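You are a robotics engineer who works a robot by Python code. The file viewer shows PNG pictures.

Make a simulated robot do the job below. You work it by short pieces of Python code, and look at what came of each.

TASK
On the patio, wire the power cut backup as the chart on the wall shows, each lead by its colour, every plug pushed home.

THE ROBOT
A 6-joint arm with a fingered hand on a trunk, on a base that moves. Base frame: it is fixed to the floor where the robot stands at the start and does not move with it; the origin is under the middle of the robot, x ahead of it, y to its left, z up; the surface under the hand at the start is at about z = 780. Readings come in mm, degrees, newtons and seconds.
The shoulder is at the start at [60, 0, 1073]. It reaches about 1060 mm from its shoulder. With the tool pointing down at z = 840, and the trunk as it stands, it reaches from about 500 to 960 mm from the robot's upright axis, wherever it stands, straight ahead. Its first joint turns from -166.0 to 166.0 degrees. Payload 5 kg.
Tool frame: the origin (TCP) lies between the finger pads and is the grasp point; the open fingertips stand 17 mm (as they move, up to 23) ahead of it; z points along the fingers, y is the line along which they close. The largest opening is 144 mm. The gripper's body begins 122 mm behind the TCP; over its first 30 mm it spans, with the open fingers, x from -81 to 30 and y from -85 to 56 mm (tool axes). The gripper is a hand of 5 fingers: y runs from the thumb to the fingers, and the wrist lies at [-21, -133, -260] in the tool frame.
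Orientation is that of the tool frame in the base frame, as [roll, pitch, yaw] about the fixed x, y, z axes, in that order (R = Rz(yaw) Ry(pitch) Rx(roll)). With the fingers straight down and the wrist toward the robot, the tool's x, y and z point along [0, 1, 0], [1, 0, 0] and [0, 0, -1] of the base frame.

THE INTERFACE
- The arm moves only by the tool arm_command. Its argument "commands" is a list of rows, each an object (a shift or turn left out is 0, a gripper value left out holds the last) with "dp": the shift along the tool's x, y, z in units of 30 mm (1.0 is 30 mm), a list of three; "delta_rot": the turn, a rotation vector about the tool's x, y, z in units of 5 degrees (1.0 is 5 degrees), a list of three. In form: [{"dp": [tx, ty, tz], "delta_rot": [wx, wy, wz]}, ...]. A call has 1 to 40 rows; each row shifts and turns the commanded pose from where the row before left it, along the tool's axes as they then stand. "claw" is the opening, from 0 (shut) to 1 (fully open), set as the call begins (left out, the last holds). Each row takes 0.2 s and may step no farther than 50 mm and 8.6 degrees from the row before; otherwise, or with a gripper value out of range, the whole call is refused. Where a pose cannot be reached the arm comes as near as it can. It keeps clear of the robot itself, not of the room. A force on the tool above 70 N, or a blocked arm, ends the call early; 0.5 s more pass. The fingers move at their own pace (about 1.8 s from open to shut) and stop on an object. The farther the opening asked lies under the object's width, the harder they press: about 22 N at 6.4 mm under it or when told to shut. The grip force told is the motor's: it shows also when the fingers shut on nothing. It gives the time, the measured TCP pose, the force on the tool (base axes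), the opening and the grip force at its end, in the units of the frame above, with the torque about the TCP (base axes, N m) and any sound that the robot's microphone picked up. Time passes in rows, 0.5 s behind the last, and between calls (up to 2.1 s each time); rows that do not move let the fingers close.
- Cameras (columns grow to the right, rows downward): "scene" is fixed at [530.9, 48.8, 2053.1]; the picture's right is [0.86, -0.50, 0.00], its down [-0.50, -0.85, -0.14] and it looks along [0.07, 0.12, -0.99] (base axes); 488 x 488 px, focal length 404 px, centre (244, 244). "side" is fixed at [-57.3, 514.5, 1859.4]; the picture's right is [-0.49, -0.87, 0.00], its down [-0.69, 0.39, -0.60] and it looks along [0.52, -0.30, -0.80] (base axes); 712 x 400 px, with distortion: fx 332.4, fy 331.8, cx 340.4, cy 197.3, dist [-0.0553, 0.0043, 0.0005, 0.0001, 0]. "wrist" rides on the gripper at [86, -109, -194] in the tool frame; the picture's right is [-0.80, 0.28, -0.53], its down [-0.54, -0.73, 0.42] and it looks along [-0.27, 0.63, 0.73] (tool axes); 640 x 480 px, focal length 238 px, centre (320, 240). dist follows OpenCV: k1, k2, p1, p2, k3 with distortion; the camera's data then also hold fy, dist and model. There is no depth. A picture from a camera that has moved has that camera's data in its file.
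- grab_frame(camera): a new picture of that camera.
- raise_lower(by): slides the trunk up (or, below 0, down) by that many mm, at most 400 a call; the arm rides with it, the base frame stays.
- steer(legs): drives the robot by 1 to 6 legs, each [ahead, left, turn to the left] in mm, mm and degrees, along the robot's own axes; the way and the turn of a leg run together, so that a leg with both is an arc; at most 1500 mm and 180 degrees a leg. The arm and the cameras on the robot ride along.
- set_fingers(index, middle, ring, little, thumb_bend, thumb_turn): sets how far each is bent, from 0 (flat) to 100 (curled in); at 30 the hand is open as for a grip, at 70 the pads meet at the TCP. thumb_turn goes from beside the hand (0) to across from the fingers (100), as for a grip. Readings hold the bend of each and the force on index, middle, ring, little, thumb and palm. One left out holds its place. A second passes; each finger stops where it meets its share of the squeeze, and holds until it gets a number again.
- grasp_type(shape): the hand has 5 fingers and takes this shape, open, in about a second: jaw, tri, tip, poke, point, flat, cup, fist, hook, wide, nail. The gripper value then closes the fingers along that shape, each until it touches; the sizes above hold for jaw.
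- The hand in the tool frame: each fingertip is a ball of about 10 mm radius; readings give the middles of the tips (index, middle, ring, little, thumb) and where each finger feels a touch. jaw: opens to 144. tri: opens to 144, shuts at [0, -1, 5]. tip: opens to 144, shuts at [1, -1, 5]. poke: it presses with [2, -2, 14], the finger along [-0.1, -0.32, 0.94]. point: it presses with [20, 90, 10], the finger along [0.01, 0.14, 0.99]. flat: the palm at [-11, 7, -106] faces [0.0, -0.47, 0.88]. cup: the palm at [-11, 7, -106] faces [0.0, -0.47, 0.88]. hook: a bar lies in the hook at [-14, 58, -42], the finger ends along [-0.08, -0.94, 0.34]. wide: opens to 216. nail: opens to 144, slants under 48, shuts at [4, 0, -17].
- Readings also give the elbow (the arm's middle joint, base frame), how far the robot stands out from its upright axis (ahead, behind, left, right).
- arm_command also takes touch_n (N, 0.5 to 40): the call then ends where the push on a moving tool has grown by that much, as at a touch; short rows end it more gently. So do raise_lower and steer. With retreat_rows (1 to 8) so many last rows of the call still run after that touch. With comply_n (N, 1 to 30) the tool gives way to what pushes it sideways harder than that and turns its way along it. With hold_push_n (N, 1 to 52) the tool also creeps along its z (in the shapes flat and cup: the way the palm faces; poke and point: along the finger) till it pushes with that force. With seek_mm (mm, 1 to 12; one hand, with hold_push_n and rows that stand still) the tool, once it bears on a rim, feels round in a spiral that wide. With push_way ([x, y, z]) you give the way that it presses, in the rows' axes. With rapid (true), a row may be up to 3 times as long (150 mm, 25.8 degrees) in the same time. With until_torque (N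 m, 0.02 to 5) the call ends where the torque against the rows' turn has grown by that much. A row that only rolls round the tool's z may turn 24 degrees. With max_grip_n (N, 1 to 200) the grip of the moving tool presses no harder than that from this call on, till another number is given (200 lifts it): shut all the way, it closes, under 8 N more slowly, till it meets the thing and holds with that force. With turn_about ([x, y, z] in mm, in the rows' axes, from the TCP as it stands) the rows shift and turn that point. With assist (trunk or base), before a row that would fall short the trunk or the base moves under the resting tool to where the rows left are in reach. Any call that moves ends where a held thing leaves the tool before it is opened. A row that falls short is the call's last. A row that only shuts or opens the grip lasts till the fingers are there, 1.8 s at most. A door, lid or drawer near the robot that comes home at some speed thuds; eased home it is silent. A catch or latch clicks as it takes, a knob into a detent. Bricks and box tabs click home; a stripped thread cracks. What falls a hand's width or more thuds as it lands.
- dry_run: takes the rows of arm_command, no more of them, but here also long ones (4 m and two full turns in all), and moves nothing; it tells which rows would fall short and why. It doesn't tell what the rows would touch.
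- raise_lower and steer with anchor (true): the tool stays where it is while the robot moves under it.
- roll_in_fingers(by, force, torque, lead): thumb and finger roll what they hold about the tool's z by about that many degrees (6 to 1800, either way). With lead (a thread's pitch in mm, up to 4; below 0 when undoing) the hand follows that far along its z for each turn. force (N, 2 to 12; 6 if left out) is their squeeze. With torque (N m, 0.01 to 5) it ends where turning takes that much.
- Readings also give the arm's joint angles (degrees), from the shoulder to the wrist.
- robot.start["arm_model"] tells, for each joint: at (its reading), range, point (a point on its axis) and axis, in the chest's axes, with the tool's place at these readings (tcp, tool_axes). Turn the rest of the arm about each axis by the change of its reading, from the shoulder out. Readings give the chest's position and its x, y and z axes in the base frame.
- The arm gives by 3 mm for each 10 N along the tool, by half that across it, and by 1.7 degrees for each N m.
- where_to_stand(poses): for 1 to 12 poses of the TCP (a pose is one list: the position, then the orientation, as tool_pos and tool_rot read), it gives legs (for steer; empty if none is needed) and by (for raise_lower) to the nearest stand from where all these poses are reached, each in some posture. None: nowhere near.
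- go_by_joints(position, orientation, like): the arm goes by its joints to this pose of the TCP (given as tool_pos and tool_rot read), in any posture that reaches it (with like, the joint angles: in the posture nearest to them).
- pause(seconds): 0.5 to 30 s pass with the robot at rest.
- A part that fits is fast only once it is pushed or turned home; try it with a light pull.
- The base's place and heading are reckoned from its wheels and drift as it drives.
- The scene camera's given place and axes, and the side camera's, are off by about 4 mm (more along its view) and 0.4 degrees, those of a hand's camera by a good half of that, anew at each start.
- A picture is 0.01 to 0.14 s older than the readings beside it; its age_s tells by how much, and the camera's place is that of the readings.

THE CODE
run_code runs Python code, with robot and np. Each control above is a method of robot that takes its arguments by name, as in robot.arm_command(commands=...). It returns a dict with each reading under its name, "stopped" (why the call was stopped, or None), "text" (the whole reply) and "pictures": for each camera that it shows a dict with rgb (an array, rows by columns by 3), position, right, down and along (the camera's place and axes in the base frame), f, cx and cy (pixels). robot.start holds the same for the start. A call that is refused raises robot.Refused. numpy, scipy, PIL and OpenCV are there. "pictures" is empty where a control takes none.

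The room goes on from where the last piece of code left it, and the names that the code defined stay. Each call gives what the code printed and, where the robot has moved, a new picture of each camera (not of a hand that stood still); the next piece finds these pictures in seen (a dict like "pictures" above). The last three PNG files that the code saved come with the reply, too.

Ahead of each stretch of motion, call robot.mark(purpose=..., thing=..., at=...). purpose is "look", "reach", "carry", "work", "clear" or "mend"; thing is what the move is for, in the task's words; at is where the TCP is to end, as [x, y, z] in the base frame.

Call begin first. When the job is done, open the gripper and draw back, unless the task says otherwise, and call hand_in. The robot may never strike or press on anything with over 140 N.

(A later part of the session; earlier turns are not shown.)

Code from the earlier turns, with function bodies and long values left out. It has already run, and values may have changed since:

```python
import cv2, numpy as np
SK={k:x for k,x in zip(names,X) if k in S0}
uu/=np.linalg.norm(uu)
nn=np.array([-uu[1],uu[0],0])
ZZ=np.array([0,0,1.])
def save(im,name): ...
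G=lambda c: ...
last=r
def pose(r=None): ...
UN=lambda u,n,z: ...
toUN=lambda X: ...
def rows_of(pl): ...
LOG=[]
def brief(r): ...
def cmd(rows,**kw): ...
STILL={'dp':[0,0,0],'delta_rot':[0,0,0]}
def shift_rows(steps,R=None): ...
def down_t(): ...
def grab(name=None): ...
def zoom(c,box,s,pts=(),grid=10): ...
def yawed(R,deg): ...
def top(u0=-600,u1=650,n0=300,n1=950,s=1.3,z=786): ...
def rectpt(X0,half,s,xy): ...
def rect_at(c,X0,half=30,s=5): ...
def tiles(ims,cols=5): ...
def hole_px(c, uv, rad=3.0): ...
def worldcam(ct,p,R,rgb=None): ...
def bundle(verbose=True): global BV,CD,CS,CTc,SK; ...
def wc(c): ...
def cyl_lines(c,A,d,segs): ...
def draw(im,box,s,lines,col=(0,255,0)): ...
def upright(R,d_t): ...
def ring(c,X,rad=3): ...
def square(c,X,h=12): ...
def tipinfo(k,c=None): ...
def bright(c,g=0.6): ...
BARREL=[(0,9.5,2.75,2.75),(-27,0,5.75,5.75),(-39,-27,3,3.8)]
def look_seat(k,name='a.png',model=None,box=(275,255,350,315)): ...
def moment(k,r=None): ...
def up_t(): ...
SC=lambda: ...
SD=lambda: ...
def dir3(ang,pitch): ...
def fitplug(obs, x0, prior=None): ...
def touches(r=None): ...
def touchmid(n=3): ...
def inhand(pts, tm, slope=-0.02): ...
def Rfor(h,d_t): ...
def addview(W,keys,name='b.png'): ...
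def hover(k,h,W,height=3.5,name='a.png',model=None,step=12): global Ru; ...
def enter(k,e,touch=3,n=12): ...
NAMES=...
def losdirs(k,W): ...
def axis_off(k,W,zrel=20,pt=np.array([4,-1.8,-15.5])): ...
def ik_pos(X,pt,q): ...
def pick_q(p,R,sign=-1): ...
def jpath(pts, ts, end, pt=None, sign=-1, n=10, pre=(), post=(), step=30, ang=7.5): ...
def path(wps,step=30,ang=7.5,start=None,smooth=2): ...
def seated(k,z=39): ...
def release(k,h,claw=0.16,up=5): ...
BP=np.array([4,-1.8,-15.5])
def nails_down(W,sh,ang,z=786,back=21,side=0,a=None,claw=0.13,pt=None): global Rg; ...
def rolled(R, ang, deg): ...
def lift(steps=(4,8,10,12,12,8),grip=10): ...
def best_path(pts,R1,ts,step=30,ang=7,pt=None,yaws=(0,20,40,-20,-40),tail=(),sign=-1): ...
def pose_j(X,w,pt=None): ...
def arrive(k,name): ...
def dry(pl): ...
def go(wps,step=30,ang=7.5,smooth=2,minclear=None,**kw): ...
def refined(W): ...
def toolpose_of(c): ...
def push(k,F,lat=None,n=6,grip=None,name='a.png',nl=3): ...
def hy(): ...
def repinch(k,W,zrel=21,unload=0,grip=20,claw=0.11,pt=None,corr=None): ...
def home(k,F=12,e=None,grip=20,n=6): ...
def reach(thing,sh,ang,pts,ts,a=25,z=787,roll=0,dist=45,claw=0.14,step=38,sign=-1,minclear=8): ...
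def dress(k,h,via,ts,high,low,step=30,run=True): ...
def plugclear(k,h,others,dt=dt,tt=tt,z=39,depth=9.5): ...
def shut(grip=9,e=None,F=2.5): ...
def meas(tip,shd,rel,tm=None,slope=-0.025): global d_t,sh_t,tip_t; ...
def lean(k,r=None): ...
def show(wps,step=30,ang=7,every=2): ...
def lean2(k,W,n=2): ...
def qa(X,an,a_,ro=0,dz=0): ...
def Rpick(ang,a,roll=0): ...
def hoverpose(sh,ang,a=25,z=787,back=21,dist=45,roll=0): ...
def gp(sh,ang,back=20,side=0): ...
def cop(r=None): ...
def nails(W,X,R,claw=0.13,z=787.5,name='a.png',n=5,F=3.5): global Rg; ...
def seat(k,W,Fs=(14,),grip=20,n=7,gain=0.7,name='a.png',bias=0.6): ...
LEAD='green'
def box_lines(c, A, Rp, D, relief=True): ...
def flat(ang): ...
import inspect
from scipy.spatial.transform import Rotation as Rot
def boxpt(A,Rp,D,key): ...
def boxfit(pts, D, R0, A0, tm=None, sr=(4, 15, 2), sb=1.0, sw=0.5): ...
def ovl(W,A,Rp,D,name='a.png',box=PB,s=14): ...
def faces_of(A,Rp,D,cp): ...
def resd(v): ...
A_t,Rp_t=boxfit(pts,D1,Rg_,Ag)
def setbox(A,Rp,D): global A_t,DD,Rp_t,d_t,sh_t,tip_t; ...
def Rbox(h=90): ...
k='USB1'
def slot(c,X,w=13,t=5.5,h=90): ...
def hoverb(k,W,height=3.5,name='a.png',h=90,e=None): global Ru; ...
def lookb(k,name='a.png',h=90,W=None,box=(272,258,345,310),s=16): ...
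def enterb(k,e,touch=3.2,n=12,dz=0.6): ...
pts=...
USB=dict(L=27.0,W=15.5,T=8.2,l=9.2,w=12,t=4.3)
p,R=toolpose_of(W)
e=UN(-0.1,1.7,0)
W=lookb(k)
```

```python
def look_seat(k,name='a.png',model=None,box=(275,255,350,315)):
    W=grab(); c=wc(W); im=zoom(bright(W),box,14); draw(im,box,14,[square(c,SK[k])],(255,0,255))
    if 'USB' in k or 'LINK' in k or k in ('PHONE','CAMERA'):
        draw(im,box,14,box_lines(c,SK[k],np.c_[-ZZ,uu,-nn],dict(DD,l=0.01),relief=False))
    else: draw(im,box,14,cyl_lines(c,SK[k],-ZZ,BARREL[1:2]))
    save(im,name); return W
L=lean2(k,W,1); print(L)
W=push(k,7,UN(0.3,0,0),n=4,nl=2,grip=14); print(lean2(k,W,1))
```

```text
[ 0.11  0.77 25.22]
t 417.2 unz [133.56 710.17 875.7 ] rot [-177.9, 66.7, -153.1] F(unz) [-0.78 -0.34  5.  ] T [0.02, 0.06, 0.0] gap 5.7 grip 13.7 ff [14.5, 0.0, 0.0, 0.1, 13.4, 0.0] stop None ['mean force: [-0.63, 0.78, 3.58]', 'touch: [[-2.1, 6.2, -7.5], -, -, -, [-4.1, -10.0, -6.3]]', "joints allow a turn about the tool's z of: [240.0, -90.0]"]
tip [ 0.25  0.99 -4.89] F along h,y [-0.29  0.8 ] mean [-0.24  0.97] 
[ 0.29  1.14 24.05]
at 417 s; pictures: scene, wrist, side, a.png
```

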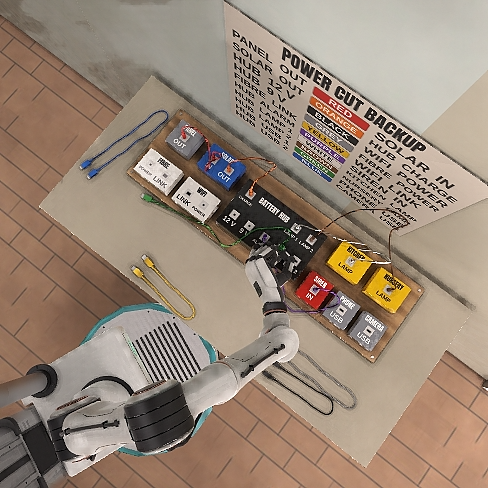

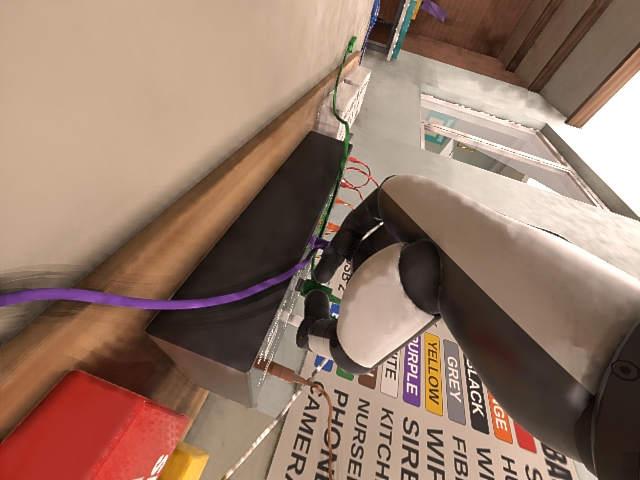

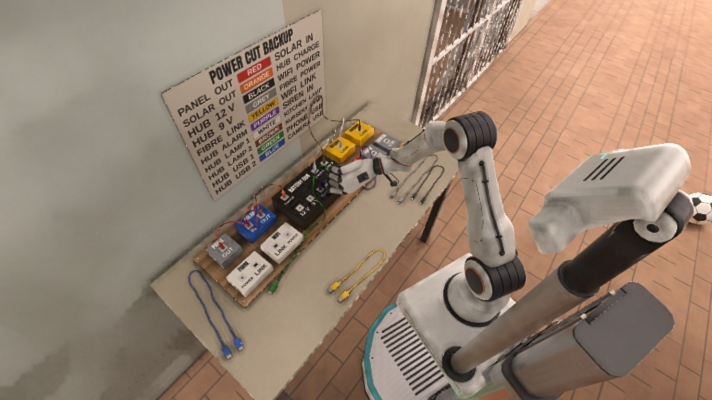

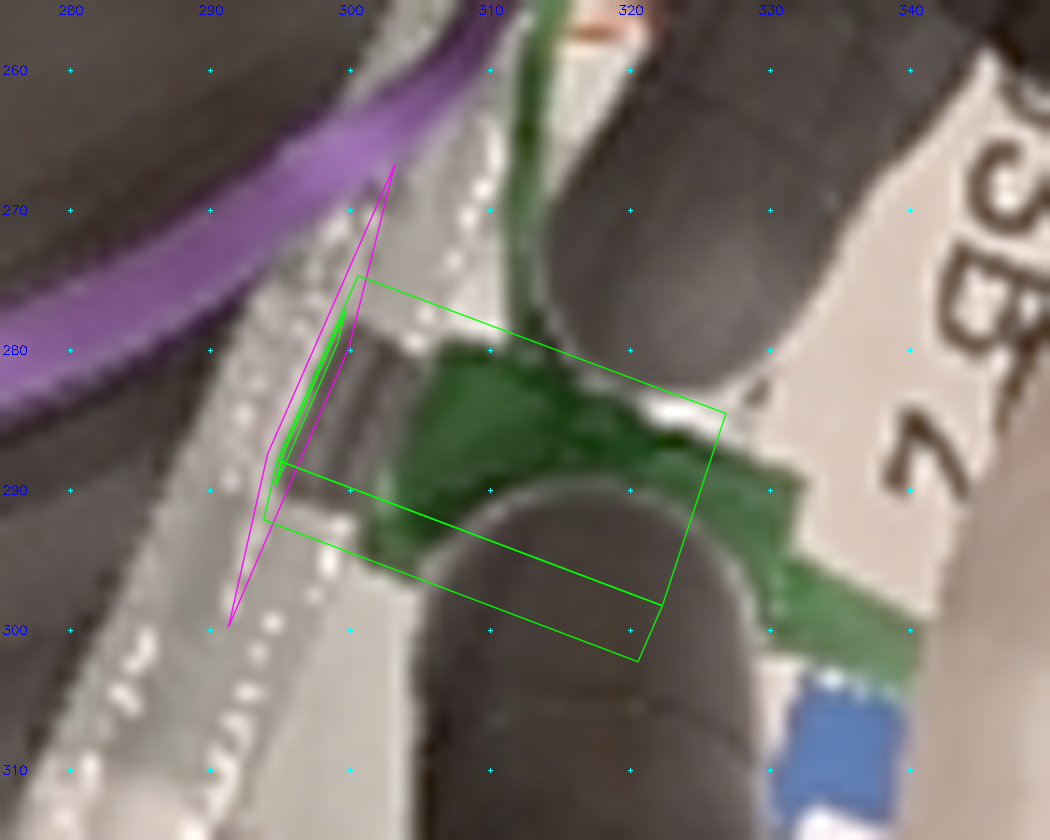

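```python
W=seat(k,W)
```

```text
lean [ 0.62  1.23 23.34] lat [-0.45 -0.69  0.  ]
t 418.9 unz [131.43 709.4  868.6 ] rot [-178.0, 66.8, -153.2] F(unz) [-0.33 -2.45 11.8 ] T [0.07, 0.24, 0.03] gap 4.8 grip 19.8 ff [16.3, 0.0, 0.0, 0.1, 18.6, 0.0] stop None ['mean force: [-1.54, 1.45, 8.68]', 'touch: [[1.6, 7.7, -6.8], -, -, -, [1.0, -7.9, -6.2]]', "joints allow a turn about the tool's z of: [240.0, -90.0]"]
tip [ -1.49  -0.5  -12.78] F along h,y [-2.43  0.47] mean [-0.78  1.96] 
lean [-2.21 -1.16 14.05] snap False
at 419 s; pictures: scene, wrist, side, a.png
```

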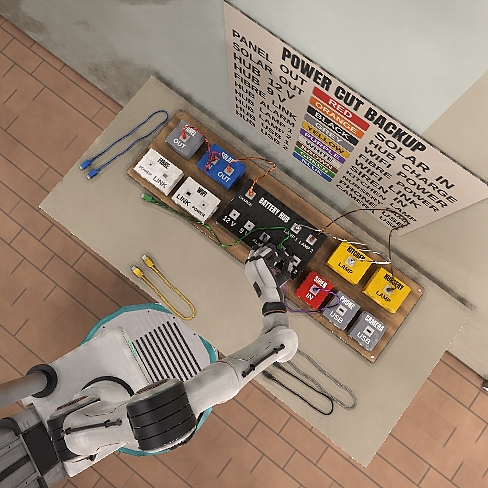

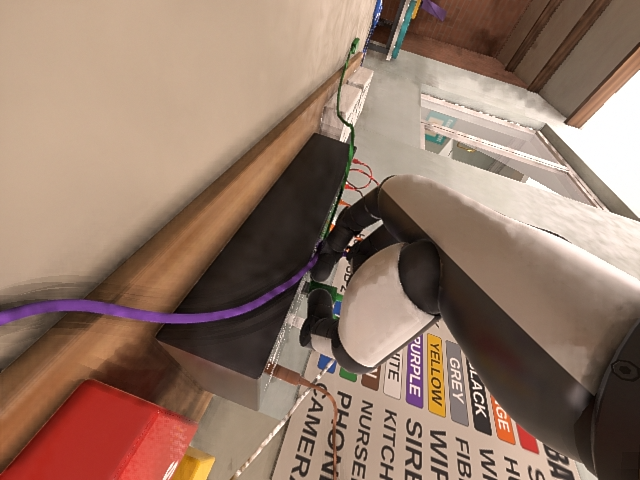

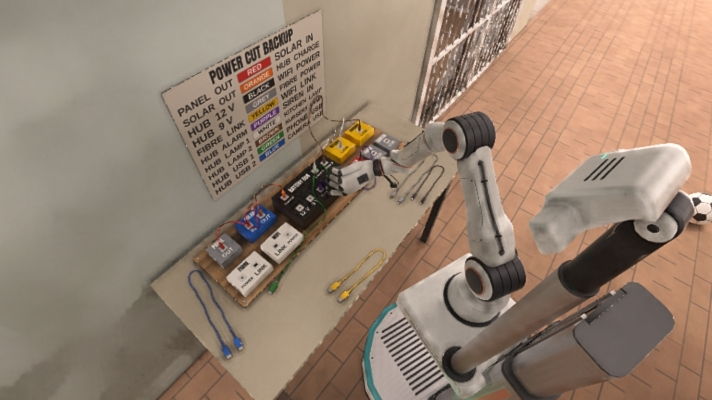

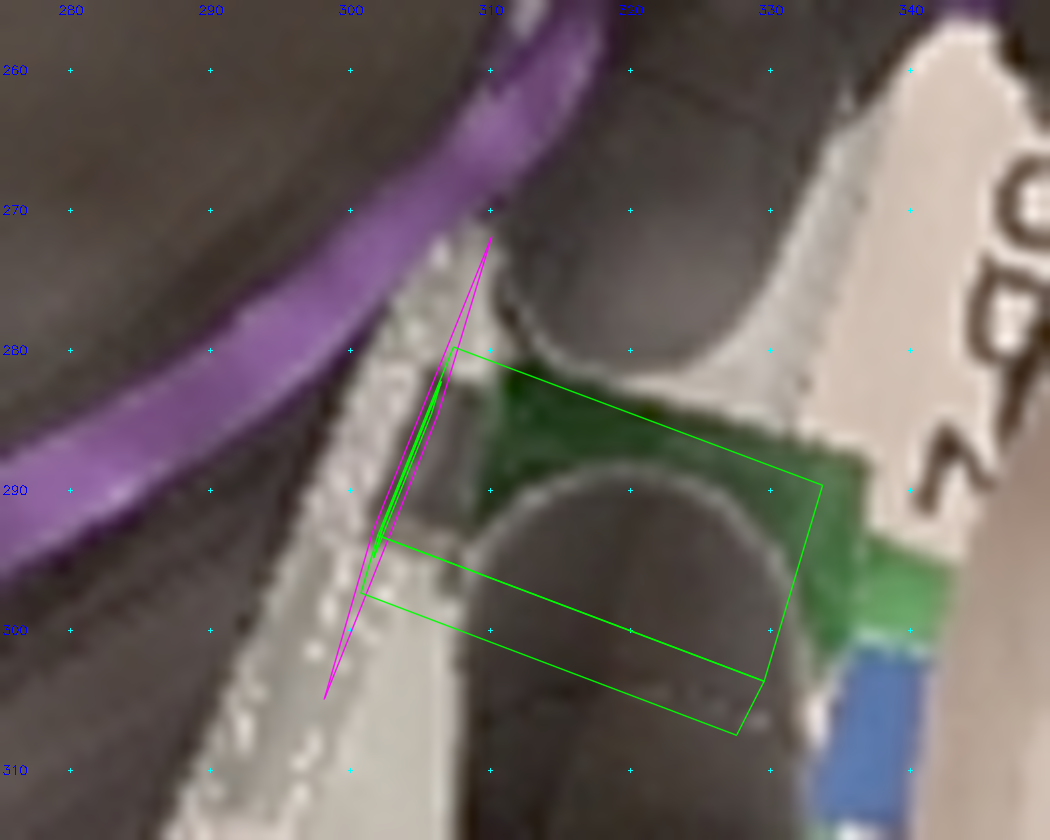

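```python
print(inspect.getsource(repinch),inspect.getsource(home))
print(last['fingertips'],last['bend'])
for l in LOG[-6:]: print(l['t'],l['fingertips'][0],l['fingertips'][4],l['bend'])
W['rgb']=np.mean([G('wrist')['rgb'].astype(float) for i in range(6)],0).astype(np.uint8)
save(zoom(bright(W,.8),(295,270,345,310),22),'a.png')
```

```text
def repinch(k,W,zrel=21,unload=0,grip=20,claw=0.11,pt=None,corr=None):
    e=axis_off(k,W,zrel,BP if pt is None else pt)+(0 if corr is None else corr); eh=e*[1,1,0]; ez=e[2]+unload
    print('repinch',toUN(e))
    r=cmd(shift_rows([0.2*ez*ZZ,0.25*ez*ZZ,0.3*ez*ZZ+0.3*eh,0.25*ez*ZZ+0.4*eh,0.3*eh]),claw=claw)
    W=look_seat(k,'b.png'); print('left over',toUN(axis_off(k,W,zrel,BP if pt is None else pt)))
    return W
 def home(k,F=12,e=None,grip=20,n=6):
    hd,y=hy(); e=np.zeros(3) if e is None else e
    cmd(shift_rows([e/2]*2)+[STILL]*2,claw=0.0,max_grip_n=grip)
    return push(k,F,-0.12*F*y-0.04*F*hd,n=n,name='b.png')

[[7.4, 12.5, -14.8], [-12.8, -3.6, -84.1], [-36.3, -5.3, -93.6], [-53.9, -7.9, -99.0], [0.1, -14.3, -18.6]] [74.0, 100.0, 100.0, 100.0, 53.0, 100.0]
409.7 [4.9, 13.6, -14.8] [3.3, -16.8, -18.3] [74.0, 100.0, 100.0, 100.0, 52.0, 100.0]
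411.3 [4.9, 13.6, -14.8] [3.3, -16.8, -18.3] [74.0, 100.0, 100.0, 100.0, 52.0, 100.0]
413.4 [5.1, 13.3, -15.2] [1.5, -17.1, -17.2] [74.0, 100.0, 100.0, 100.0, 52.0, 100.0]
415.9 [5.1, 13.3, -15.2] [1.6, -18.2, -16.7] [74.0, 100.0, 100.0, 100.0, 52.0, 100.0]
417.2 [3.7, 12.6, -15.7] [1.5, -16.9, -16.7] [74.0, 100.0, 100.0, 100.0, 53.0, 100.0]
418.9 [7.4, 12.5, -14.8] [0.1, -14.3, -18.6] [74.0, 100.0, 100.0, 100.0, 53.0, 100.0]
at 419 s; pictures: a.png
```

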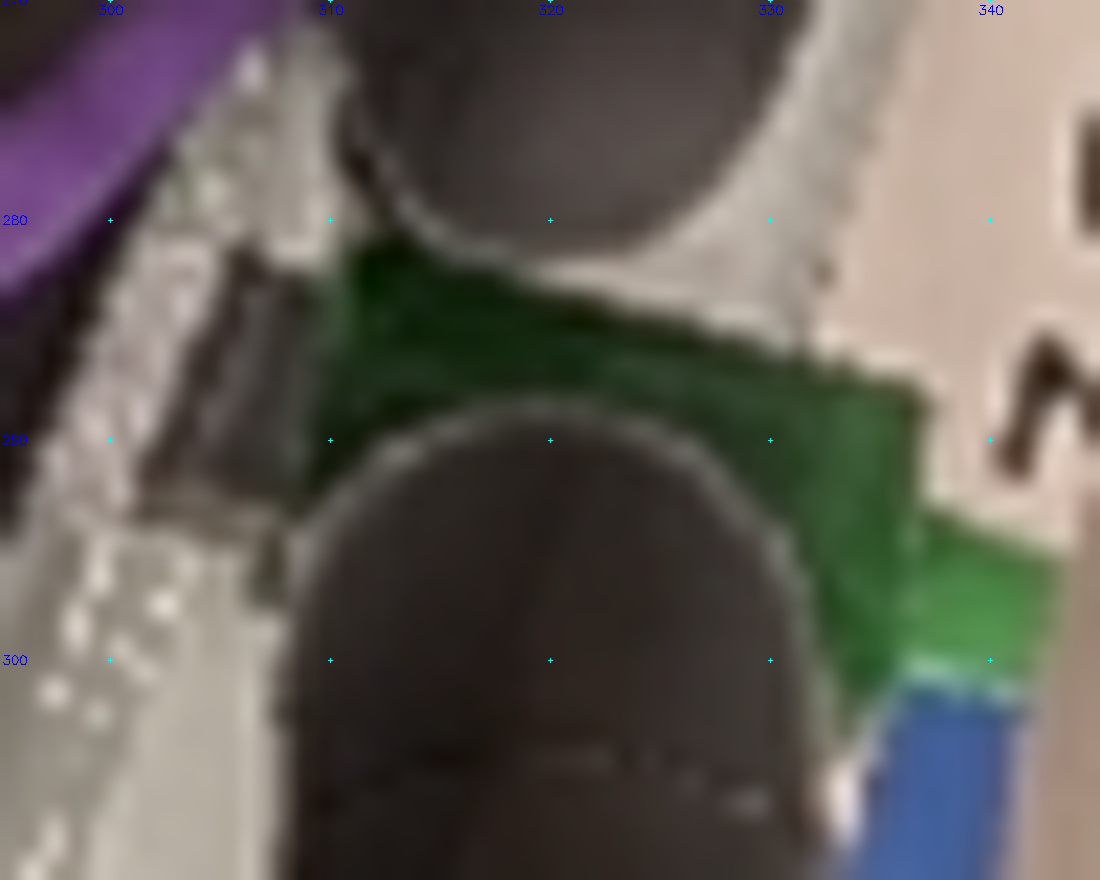

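```python
print(BP)
robot.mark(purpose='work',thing='green plug into HUB USB 1',at=(pose()[0]+4*ZZ).round().tolist())
UP=np.array([-1.8,-1.2,-7.0])
W=repinch(k,W,zrel=26,unload=0,claw=0.125,pt=UP,corr=UN(0.5,0.3,0))
```

```text
[  4.   -1.8 -15.5]
repinch [ 2.53  1.37 11.  ]
t 420.4 unz [132.86 710.02 875.5 ] rot [-178.0, 66.7, -153.0] F(unz) [-0.39  0.91  0.1 ] T [-0.04, -0.01, 0.01] gap 20.5 grip 0.0 ff [0.1, 0.0, 0.0, 0.1, 0.0, 0.0] stop None ["joints allow a turn about the tool's z of: [240.0, -90.0]"]
left over [-0.51 -0.13  3.51]
at 420 s; pictures: scene, wrist, side, b.png
```

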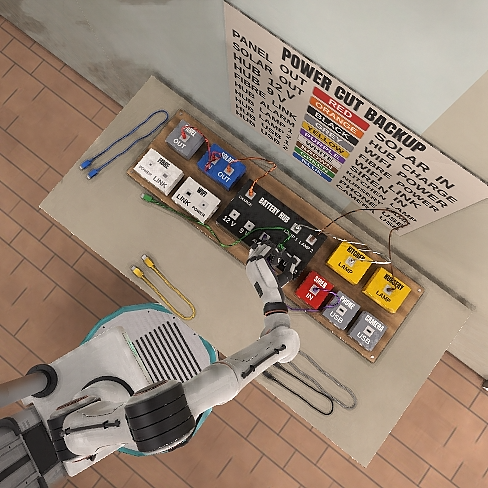

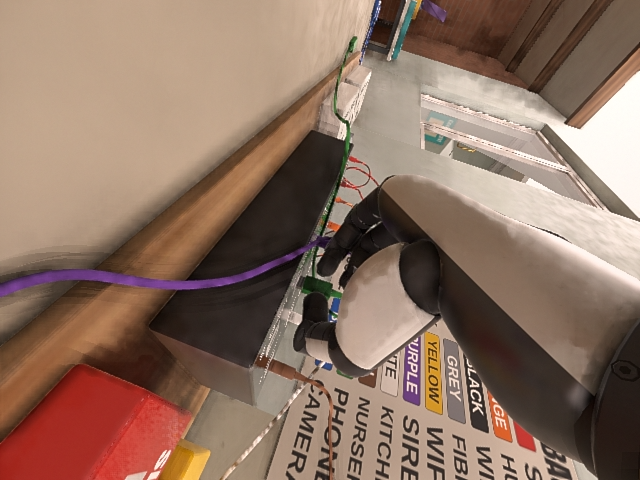

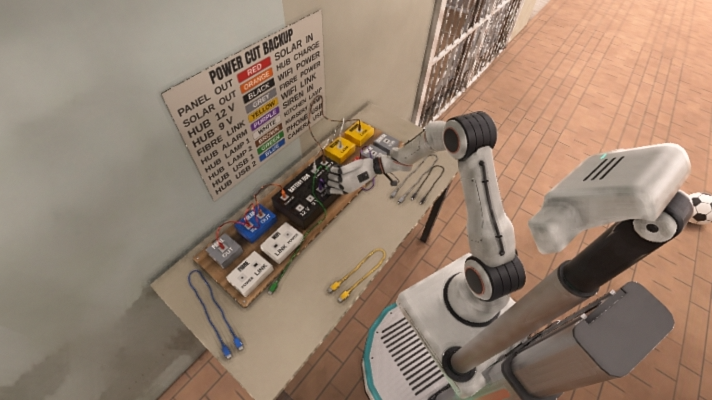

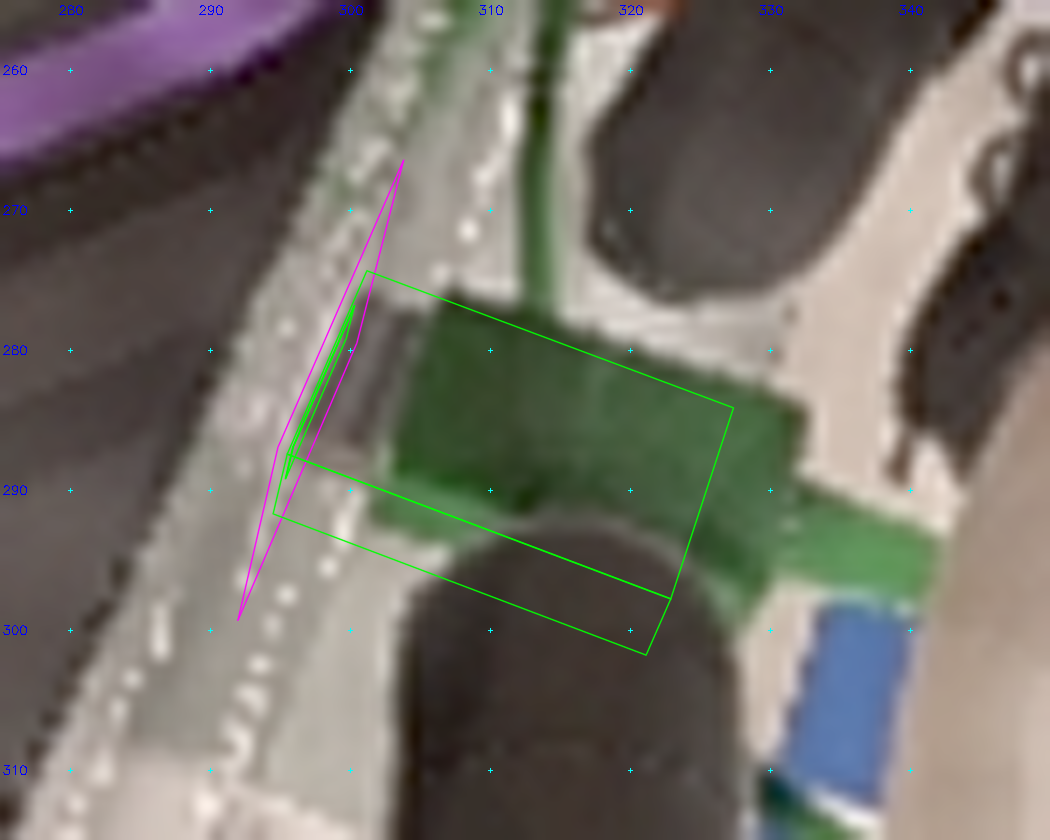

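```python
r=cmd(shift_rows([UN(0.3,0,2.0),UN(0.3,0,1.5)])+[STILL]*3,claw=0.0,max_grip_n=22); W=look_seat(k); print(lean2(k,W,1),last['fingertips'][0],last['fingertips'][4])
```

```text
t 421.9 unz [135.01 710.56 879.8 ] rot [-178.2, 66.7, -153.4] F(unz) [-1.95 -0.3   2.3 ] T [0.05, 0.04, -0.02] gap 7.3 grip 21.8 ff [18.5, 0.0, 0.0, 0.0, 17.1, 0.0] stop None ['mean force: [-0.33, 0.79, 1.11]', 'touch: [[-0.2, 8.2, -6.4], -, -, -, [-2.0, -8.2, -5.8]]', "joints allow a turn about the tool's z of: [240.0, -90.0]"]
[ 0.81  1.39 25.81] [5.8, 14.8, -14.9] [4.5, -15.7, -16.5]
at 422 s; pictures: scene, wrist, side, a.png
```

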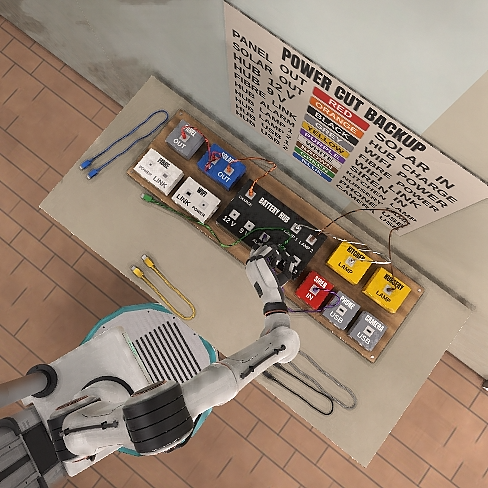

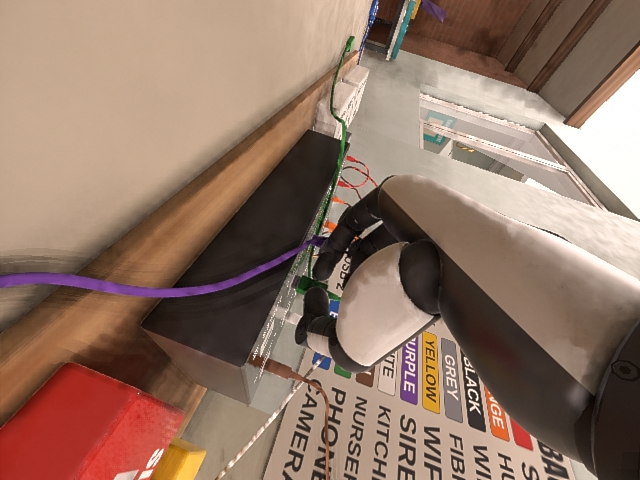

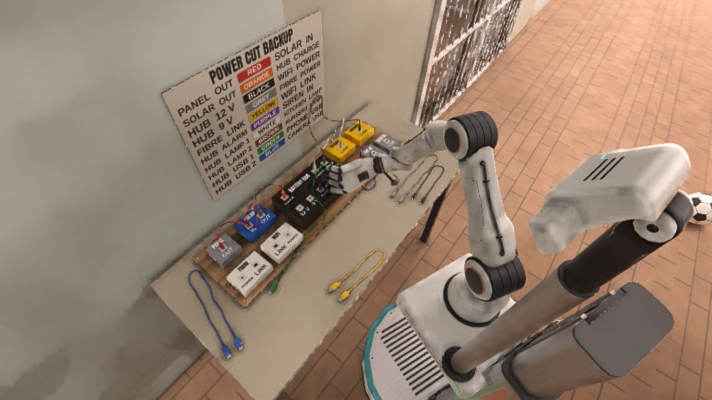

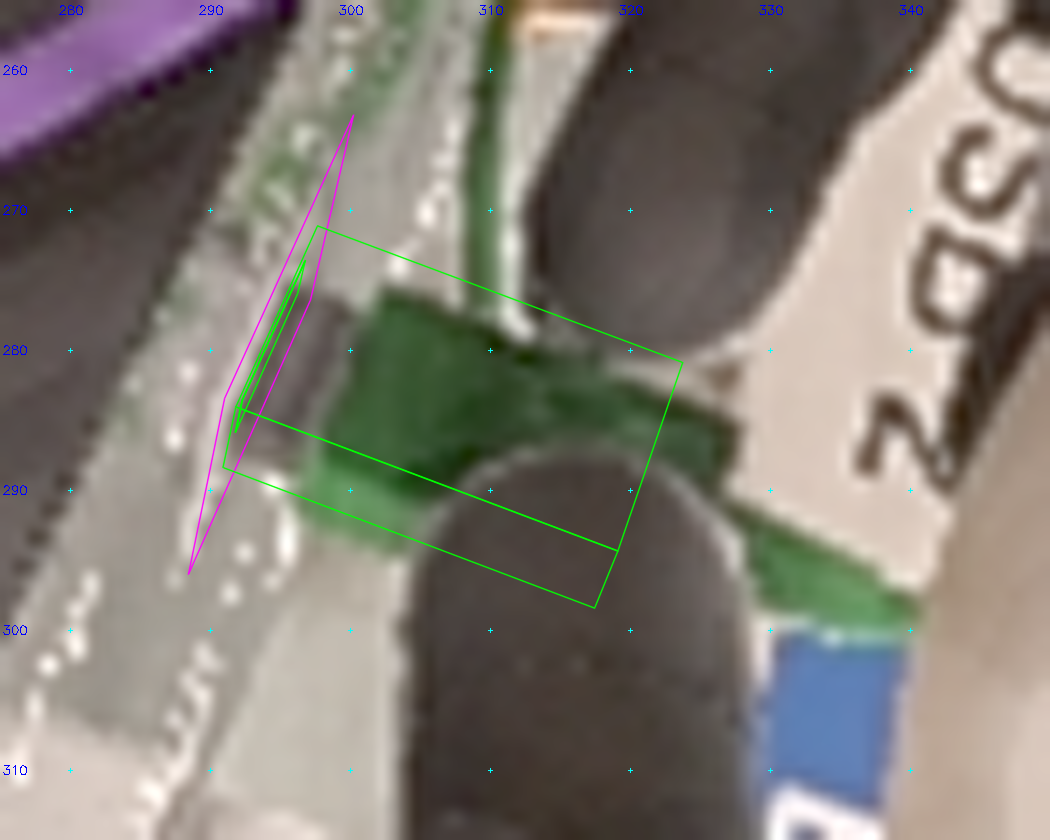

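```python
W=push(k,12,UN(0.5,0.0,0),n=7,nl=3,grip=22); print(lean2(k,W,1),last['fingertips'][0],last['fingertips'][4])
```

```text
t 423.8 unz [133.77 710.41 873.  ] rot [-178.2, 66.8, -153.4] F(unz) [-2.65 -0.99  7.4 ] T [0.07, 0.07, -0.03] gap 6.5 grip 21.8 ff [21.3, 0.0, 0.0, 0.0, 17.5, 0.1] stop None ['mean force: [-1.51, 2.83, 7.44]', 'touch: [[-0.7, 9.4, -6.4], -, -, -, [-3.3, -7.2, -7.8]]', "joints allow a turn about the tool's z of: [240.0, -90.0]"]
tip [ 1.89  0.93 -7.68] F along h,y [-0.84  2.71] mean [-0.18  3.2 ] 
[-0.99  0.2  20.29] [5.8, 14.8, -14.9] [1.8, -15.4, -18.1]
at 424 s; pictures: scene, wrist, side, a.png
```

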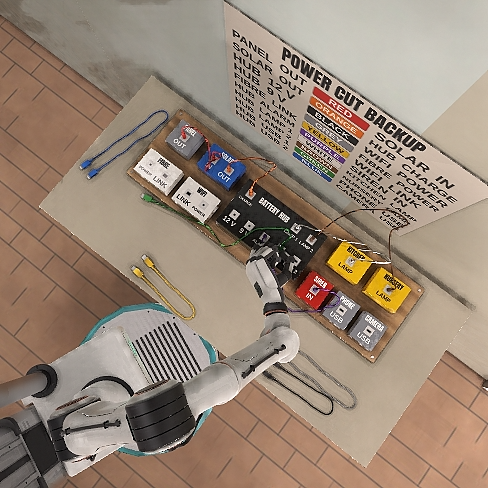

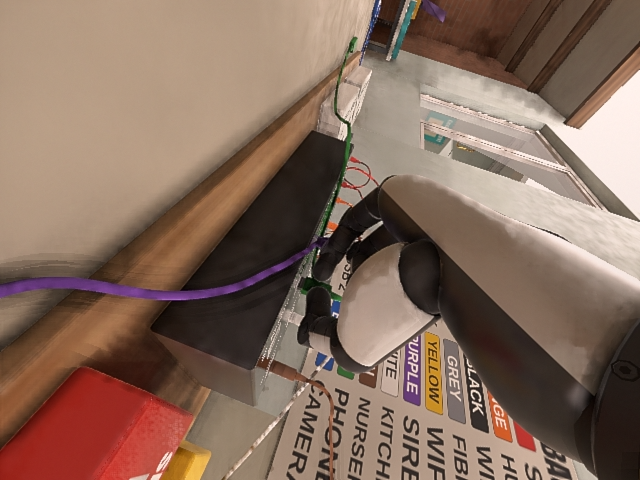

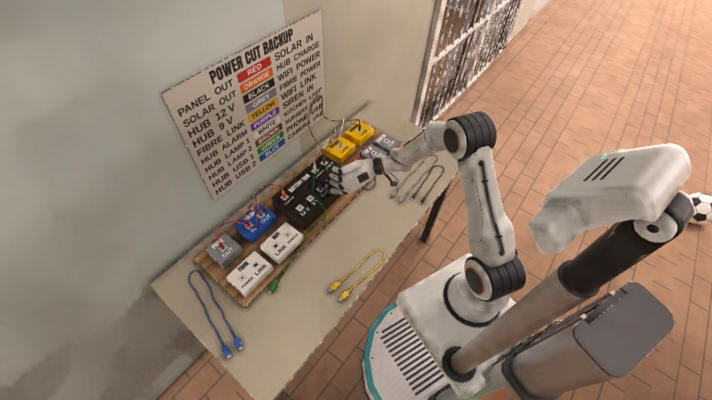

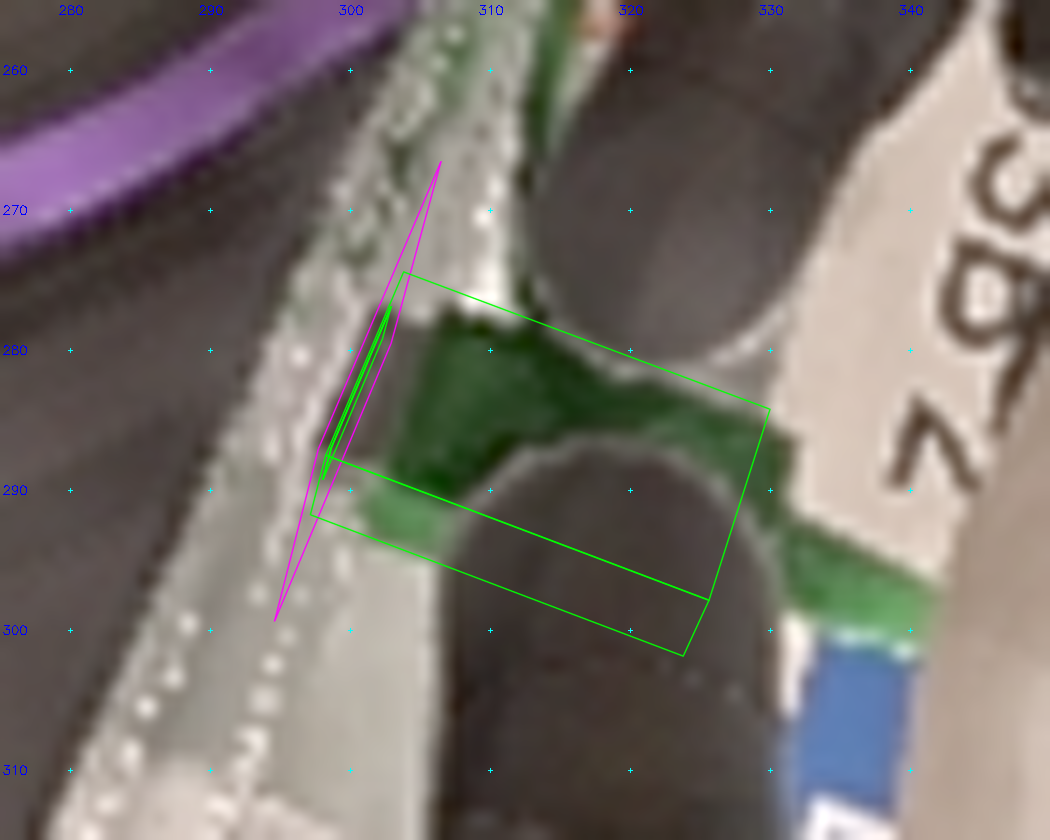

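```python
W=push(k,13,UN(-0.3,0.0,0),n=7,nl=2,grip=22); print(lean2(k,W,1),last['fingertips'][0],last['fingertips'][4])
```

```text
t 425.7 unz [134.36 709.74 867.7 ] rot [-178.3, 66.7, -153.4] F(unz) [-2.53 -3.94  8.  ] T [0.08, 0.09, -0.02] gap 6.5 grip 21.7 ff [20.4, 0.0, 0.1, 0.0, 17.4, 0.1] stop None ['mean force: [-3.12, 2.23, 8.38]', 'touch: [[0.2, 9.2, -5.7], -, -, -, [-3.8, -5.8, -7.7]]', "joints allow a turn about the tool's z of: [240.0, -90.0]"]
tip [  1.64  -0.03 -13.49] F along h,y [-3.79  2.76] mean [-1.88  3.34] 
[-1.78 -0.46 14.14] [6.0, 13.6, -15.2] [2.2, -13.7, -18.9]
at 426 s; pictures: scene, wrist, side, a.png
```

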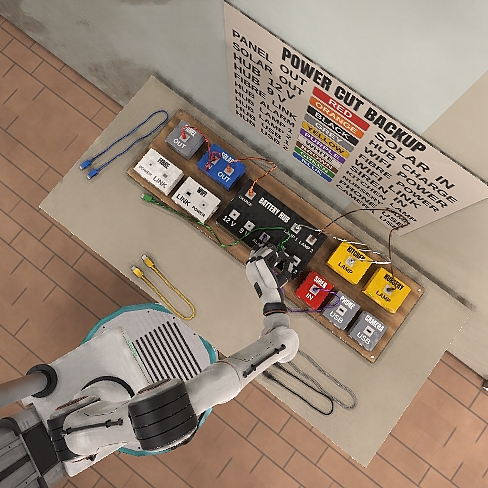

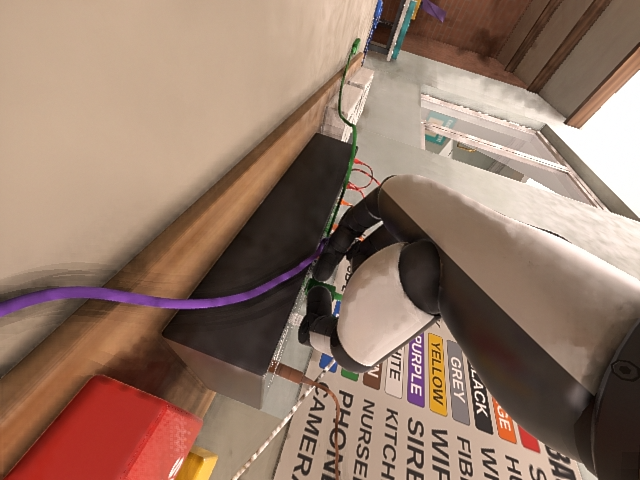

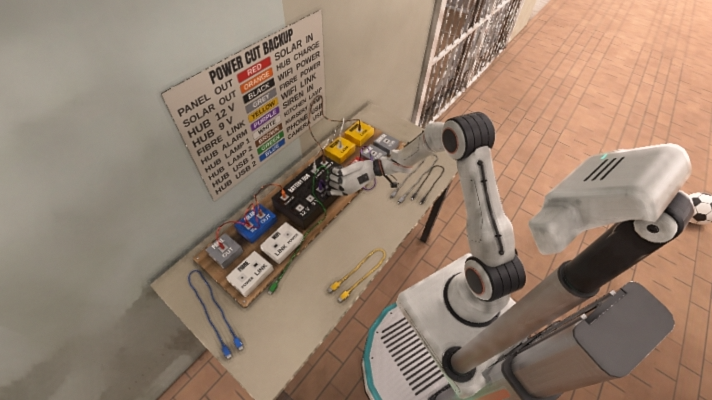

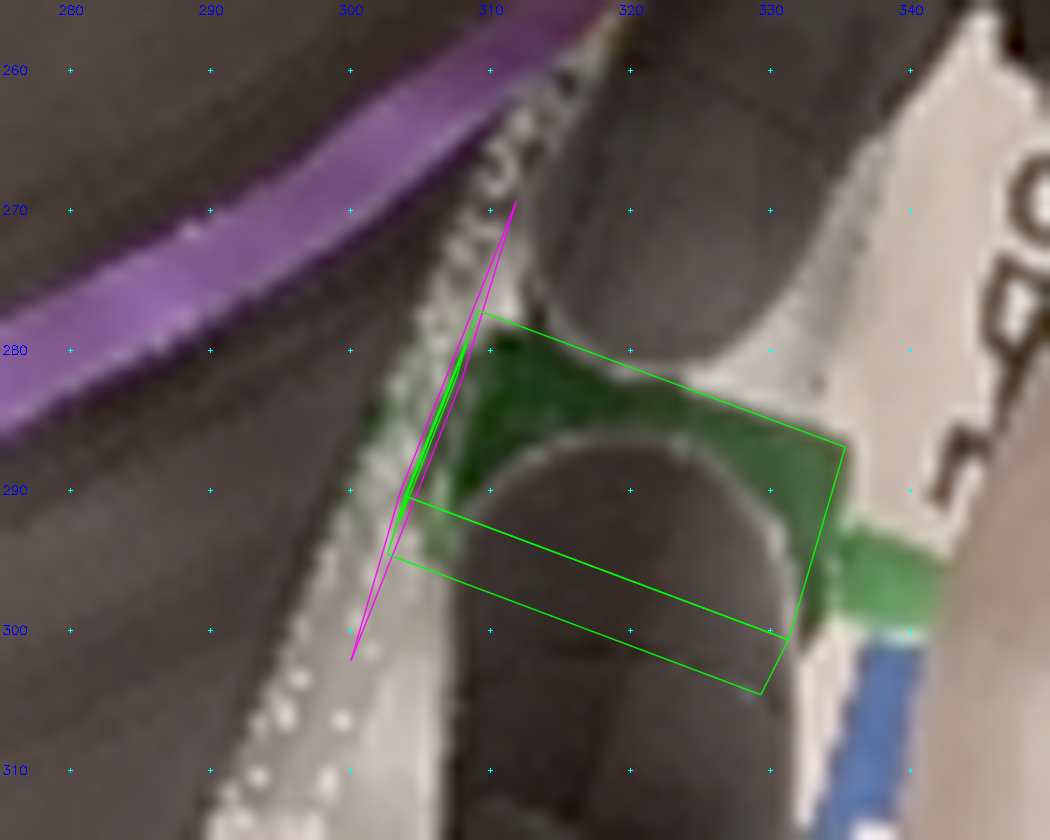

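```python
W=push(k,13,UN(-0.5,-1.1,0),n=5,nl=2,grip=22); print(lean2(k,W,1),last['fingertips'][0],last['fingertips'][4]); print(last['text'][-400:])
```

```text
t 427.2 unz [133.21 709.55 866.3 ] rot [-178.1, 66.9, -153.3] F(unz) [-2.17 -1.94 11.9 ] T [0.05, 0.13, -0.03] gap 6.2 grip 21.6 ff [20.8, 0.1, 0.0, 0.0, 18.5, 0.0] stop None ['mean force: [-2.71, 1.9, 11.65]', 'touch: [[-0.7, 9.0, -7.1], -, -, -, [-4.0, -6.1, -7.8]]', "joints allow a turn about the tool's z of: [240.0, -90.0]"]
tip [  0.83  -0.4  -14.06] F along h,y [-1.81  2.28] mean [-1.66  2.87] 
[-2.33 -1.38 14.36] [6.0, 13.6, -15.2] [2.2, -13.7, -18.9]
0, -6.1, -7.8]]
joint angles: [9.2, 39.8, 0.0, 109.3, -63.8, -77.3, -21.6]
elbow: [312.7, -41.3, 1317.8]
joints allow a turn about the tool's z of: [240.0, -90.0]
trunk travel left (down, up): [-482.0, 108.0]
robot x, y, heading: [-2.1, 0.7, 0.2]
stands out: [727.0, 319.0, 319.0, 319.0]
chest position: [0.2, 0.4, 1075.4]
chest axes: [[1.0, 0.0, -0.0001], [0.0, 1.0, -0.0001], [0.0001, 0.0001, 1.0]]
at 427 s; pictures: scene, wrist, side, a.png
```

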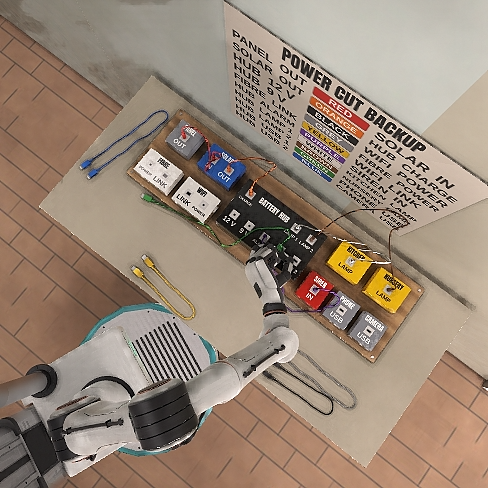

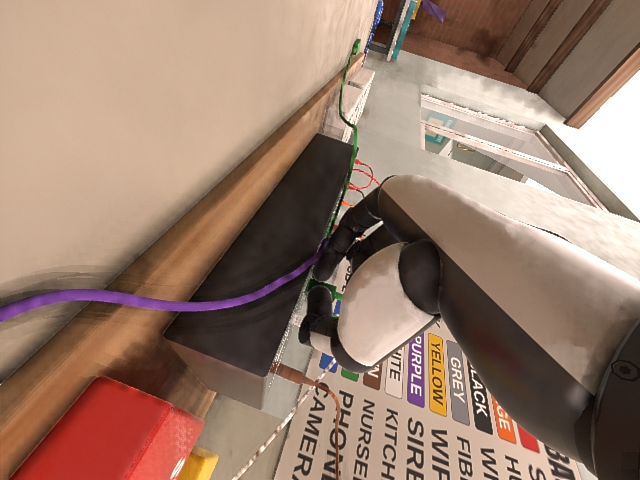

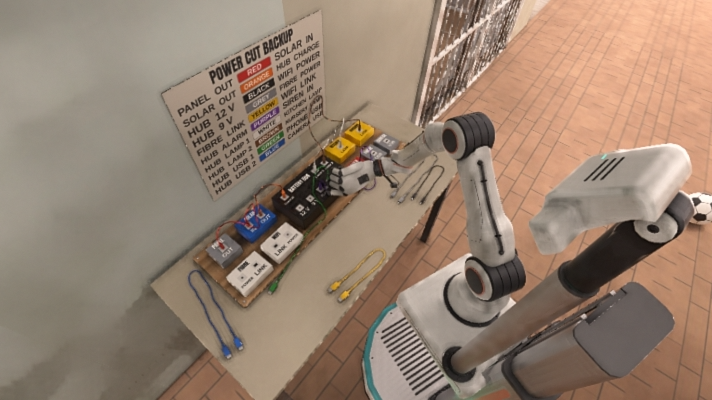

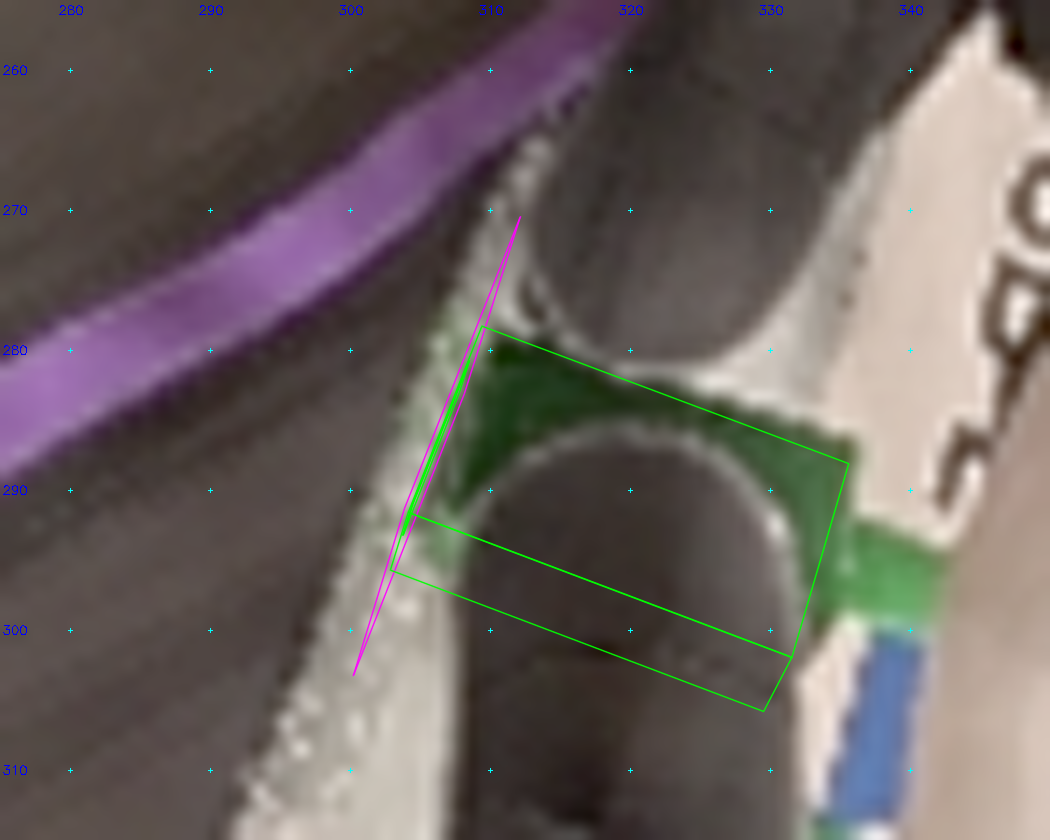

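```python
def rock(k,F,deg_u=0,deg_n=0,lat=None,n=6,nl=3,grip=22):
    # lean the hand about the socket: top toward +u by deg_u, toward +n by deg_n
    p,R=pose(); w=np.radians(deg_u*nn-deg_n*uu); lat=np.zeros(3) if lat is None else lat
    pl=[(SK[k]+Rot.from_rotvec(w*f).apply(p-SK[k])+lat*f,Rot.from_rotvec(w*f).as_matrix()@R) for f in np.linspace(0,1,nl+1)]
    r=cmd(rows_of(pl)+[STILL]*(n-nl),hold_push_n=F,push_way=down_t(),claw=0.0,max_grip_n=grip); W=look_seat(k)
    print('lean',lean2(k,W,1),last['fingertips'][0],last['fingertips'][4],'SNAP' if 'heard' in r['text'] else ''); return W
print(toUN(Rot.from_rotvec(np.radians(4*nn)).apply(100*ZZ)),toUN(Rot.from_rotvec(np.radians(-4*uu)).apply(100*ZZ)))
W=rock(k,13,4,0,UN(0.5,0.3,0))
```

```text
[ 6.98 -0.   99.76] [-0.    6.98 99.76]
t 428.6 unz [134.27 709.78 864.8 ] rot [171.4, 67.0, -162.7] F(unz) [-2.41 -3.89 12.  ] T [0.09, 0.13, -0.03] gap 6.6 grip 22.0 ff [23.9, 0.1, 0.1, 0.1, 18.1, 0.0] stop None ['mean force: [-4.33, 0.42, 11.26]', 'touch: [[1.3, 9.3, -7.3], -, -, -, [-3.0, -5.5, -7.8]]', "joints allow a turn about the tool's z of: [240.0, -100.0]"]
lean [-0.43 -2.11 11.26] [6.0, 13.6, -15.2] [2.2, -13.7, -18.9]
at 429 s; pictures: scene, wrist, side, a.png
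```

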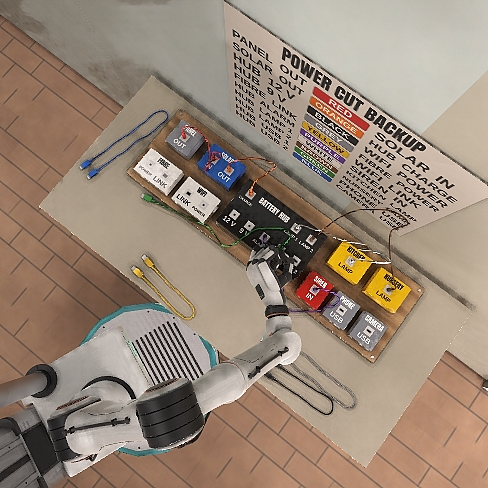

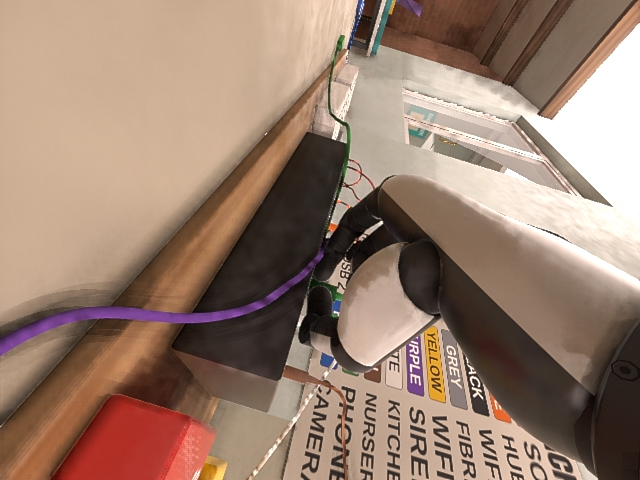

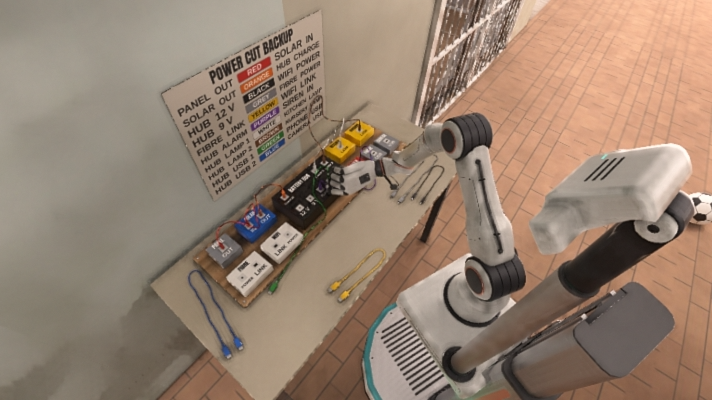

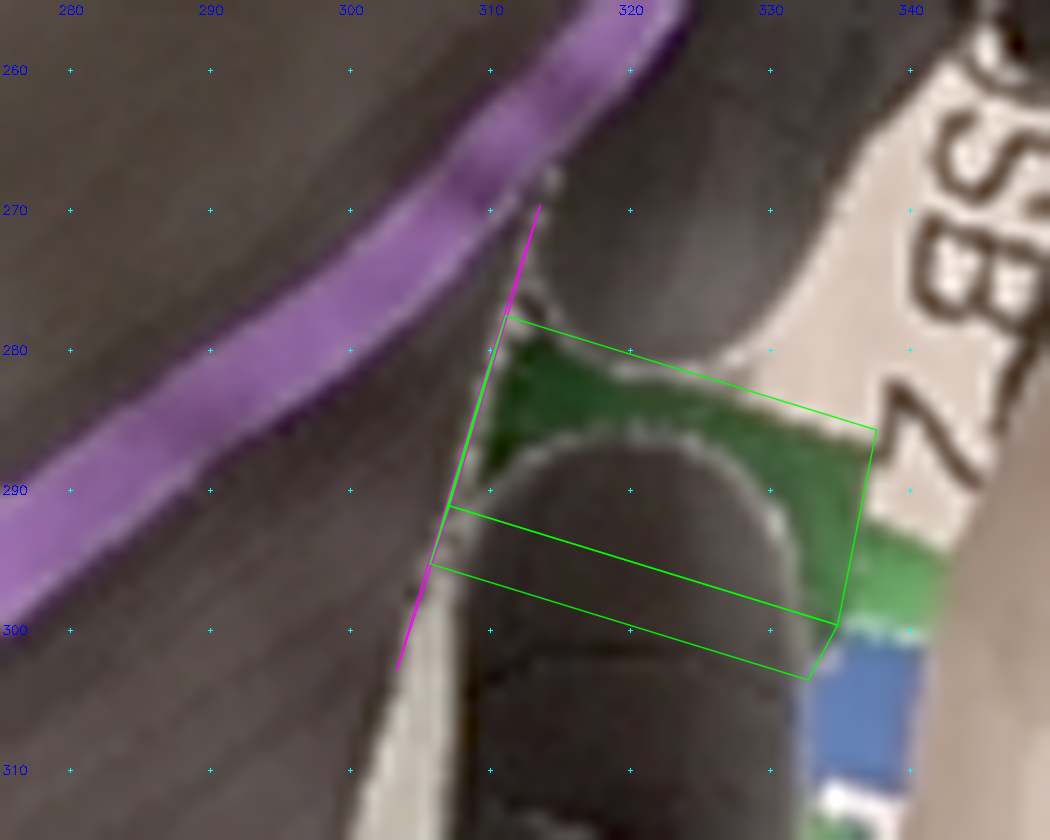

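```python
W=repinch(k,W,zrel=20,unload=3,claw=0.15,pt=np.array([5,-0.5,-16.0]),corr=UN(0.3,-1.2,0))
```

```text
repinch [-2.16 10.8  11.  ]
t 430.1 unz [132.47 718.78 874.  ] rot [171.8, 66.9, -162.3] F(unz) [-0.11 -0.82  0.4 ] T [-0.02, -0.04, 0.03] gap 23.0 grip 0.0 ff [0.1, 0.0, 0.1, 0.1, 0.1, 0.0] stop None ["joints allow a turn about the tool's z of: [240.0, -100.0]"]
left over [0.56 2.15 1.94]
at 430 s; pictures: scene, wrist, side, b.png
```

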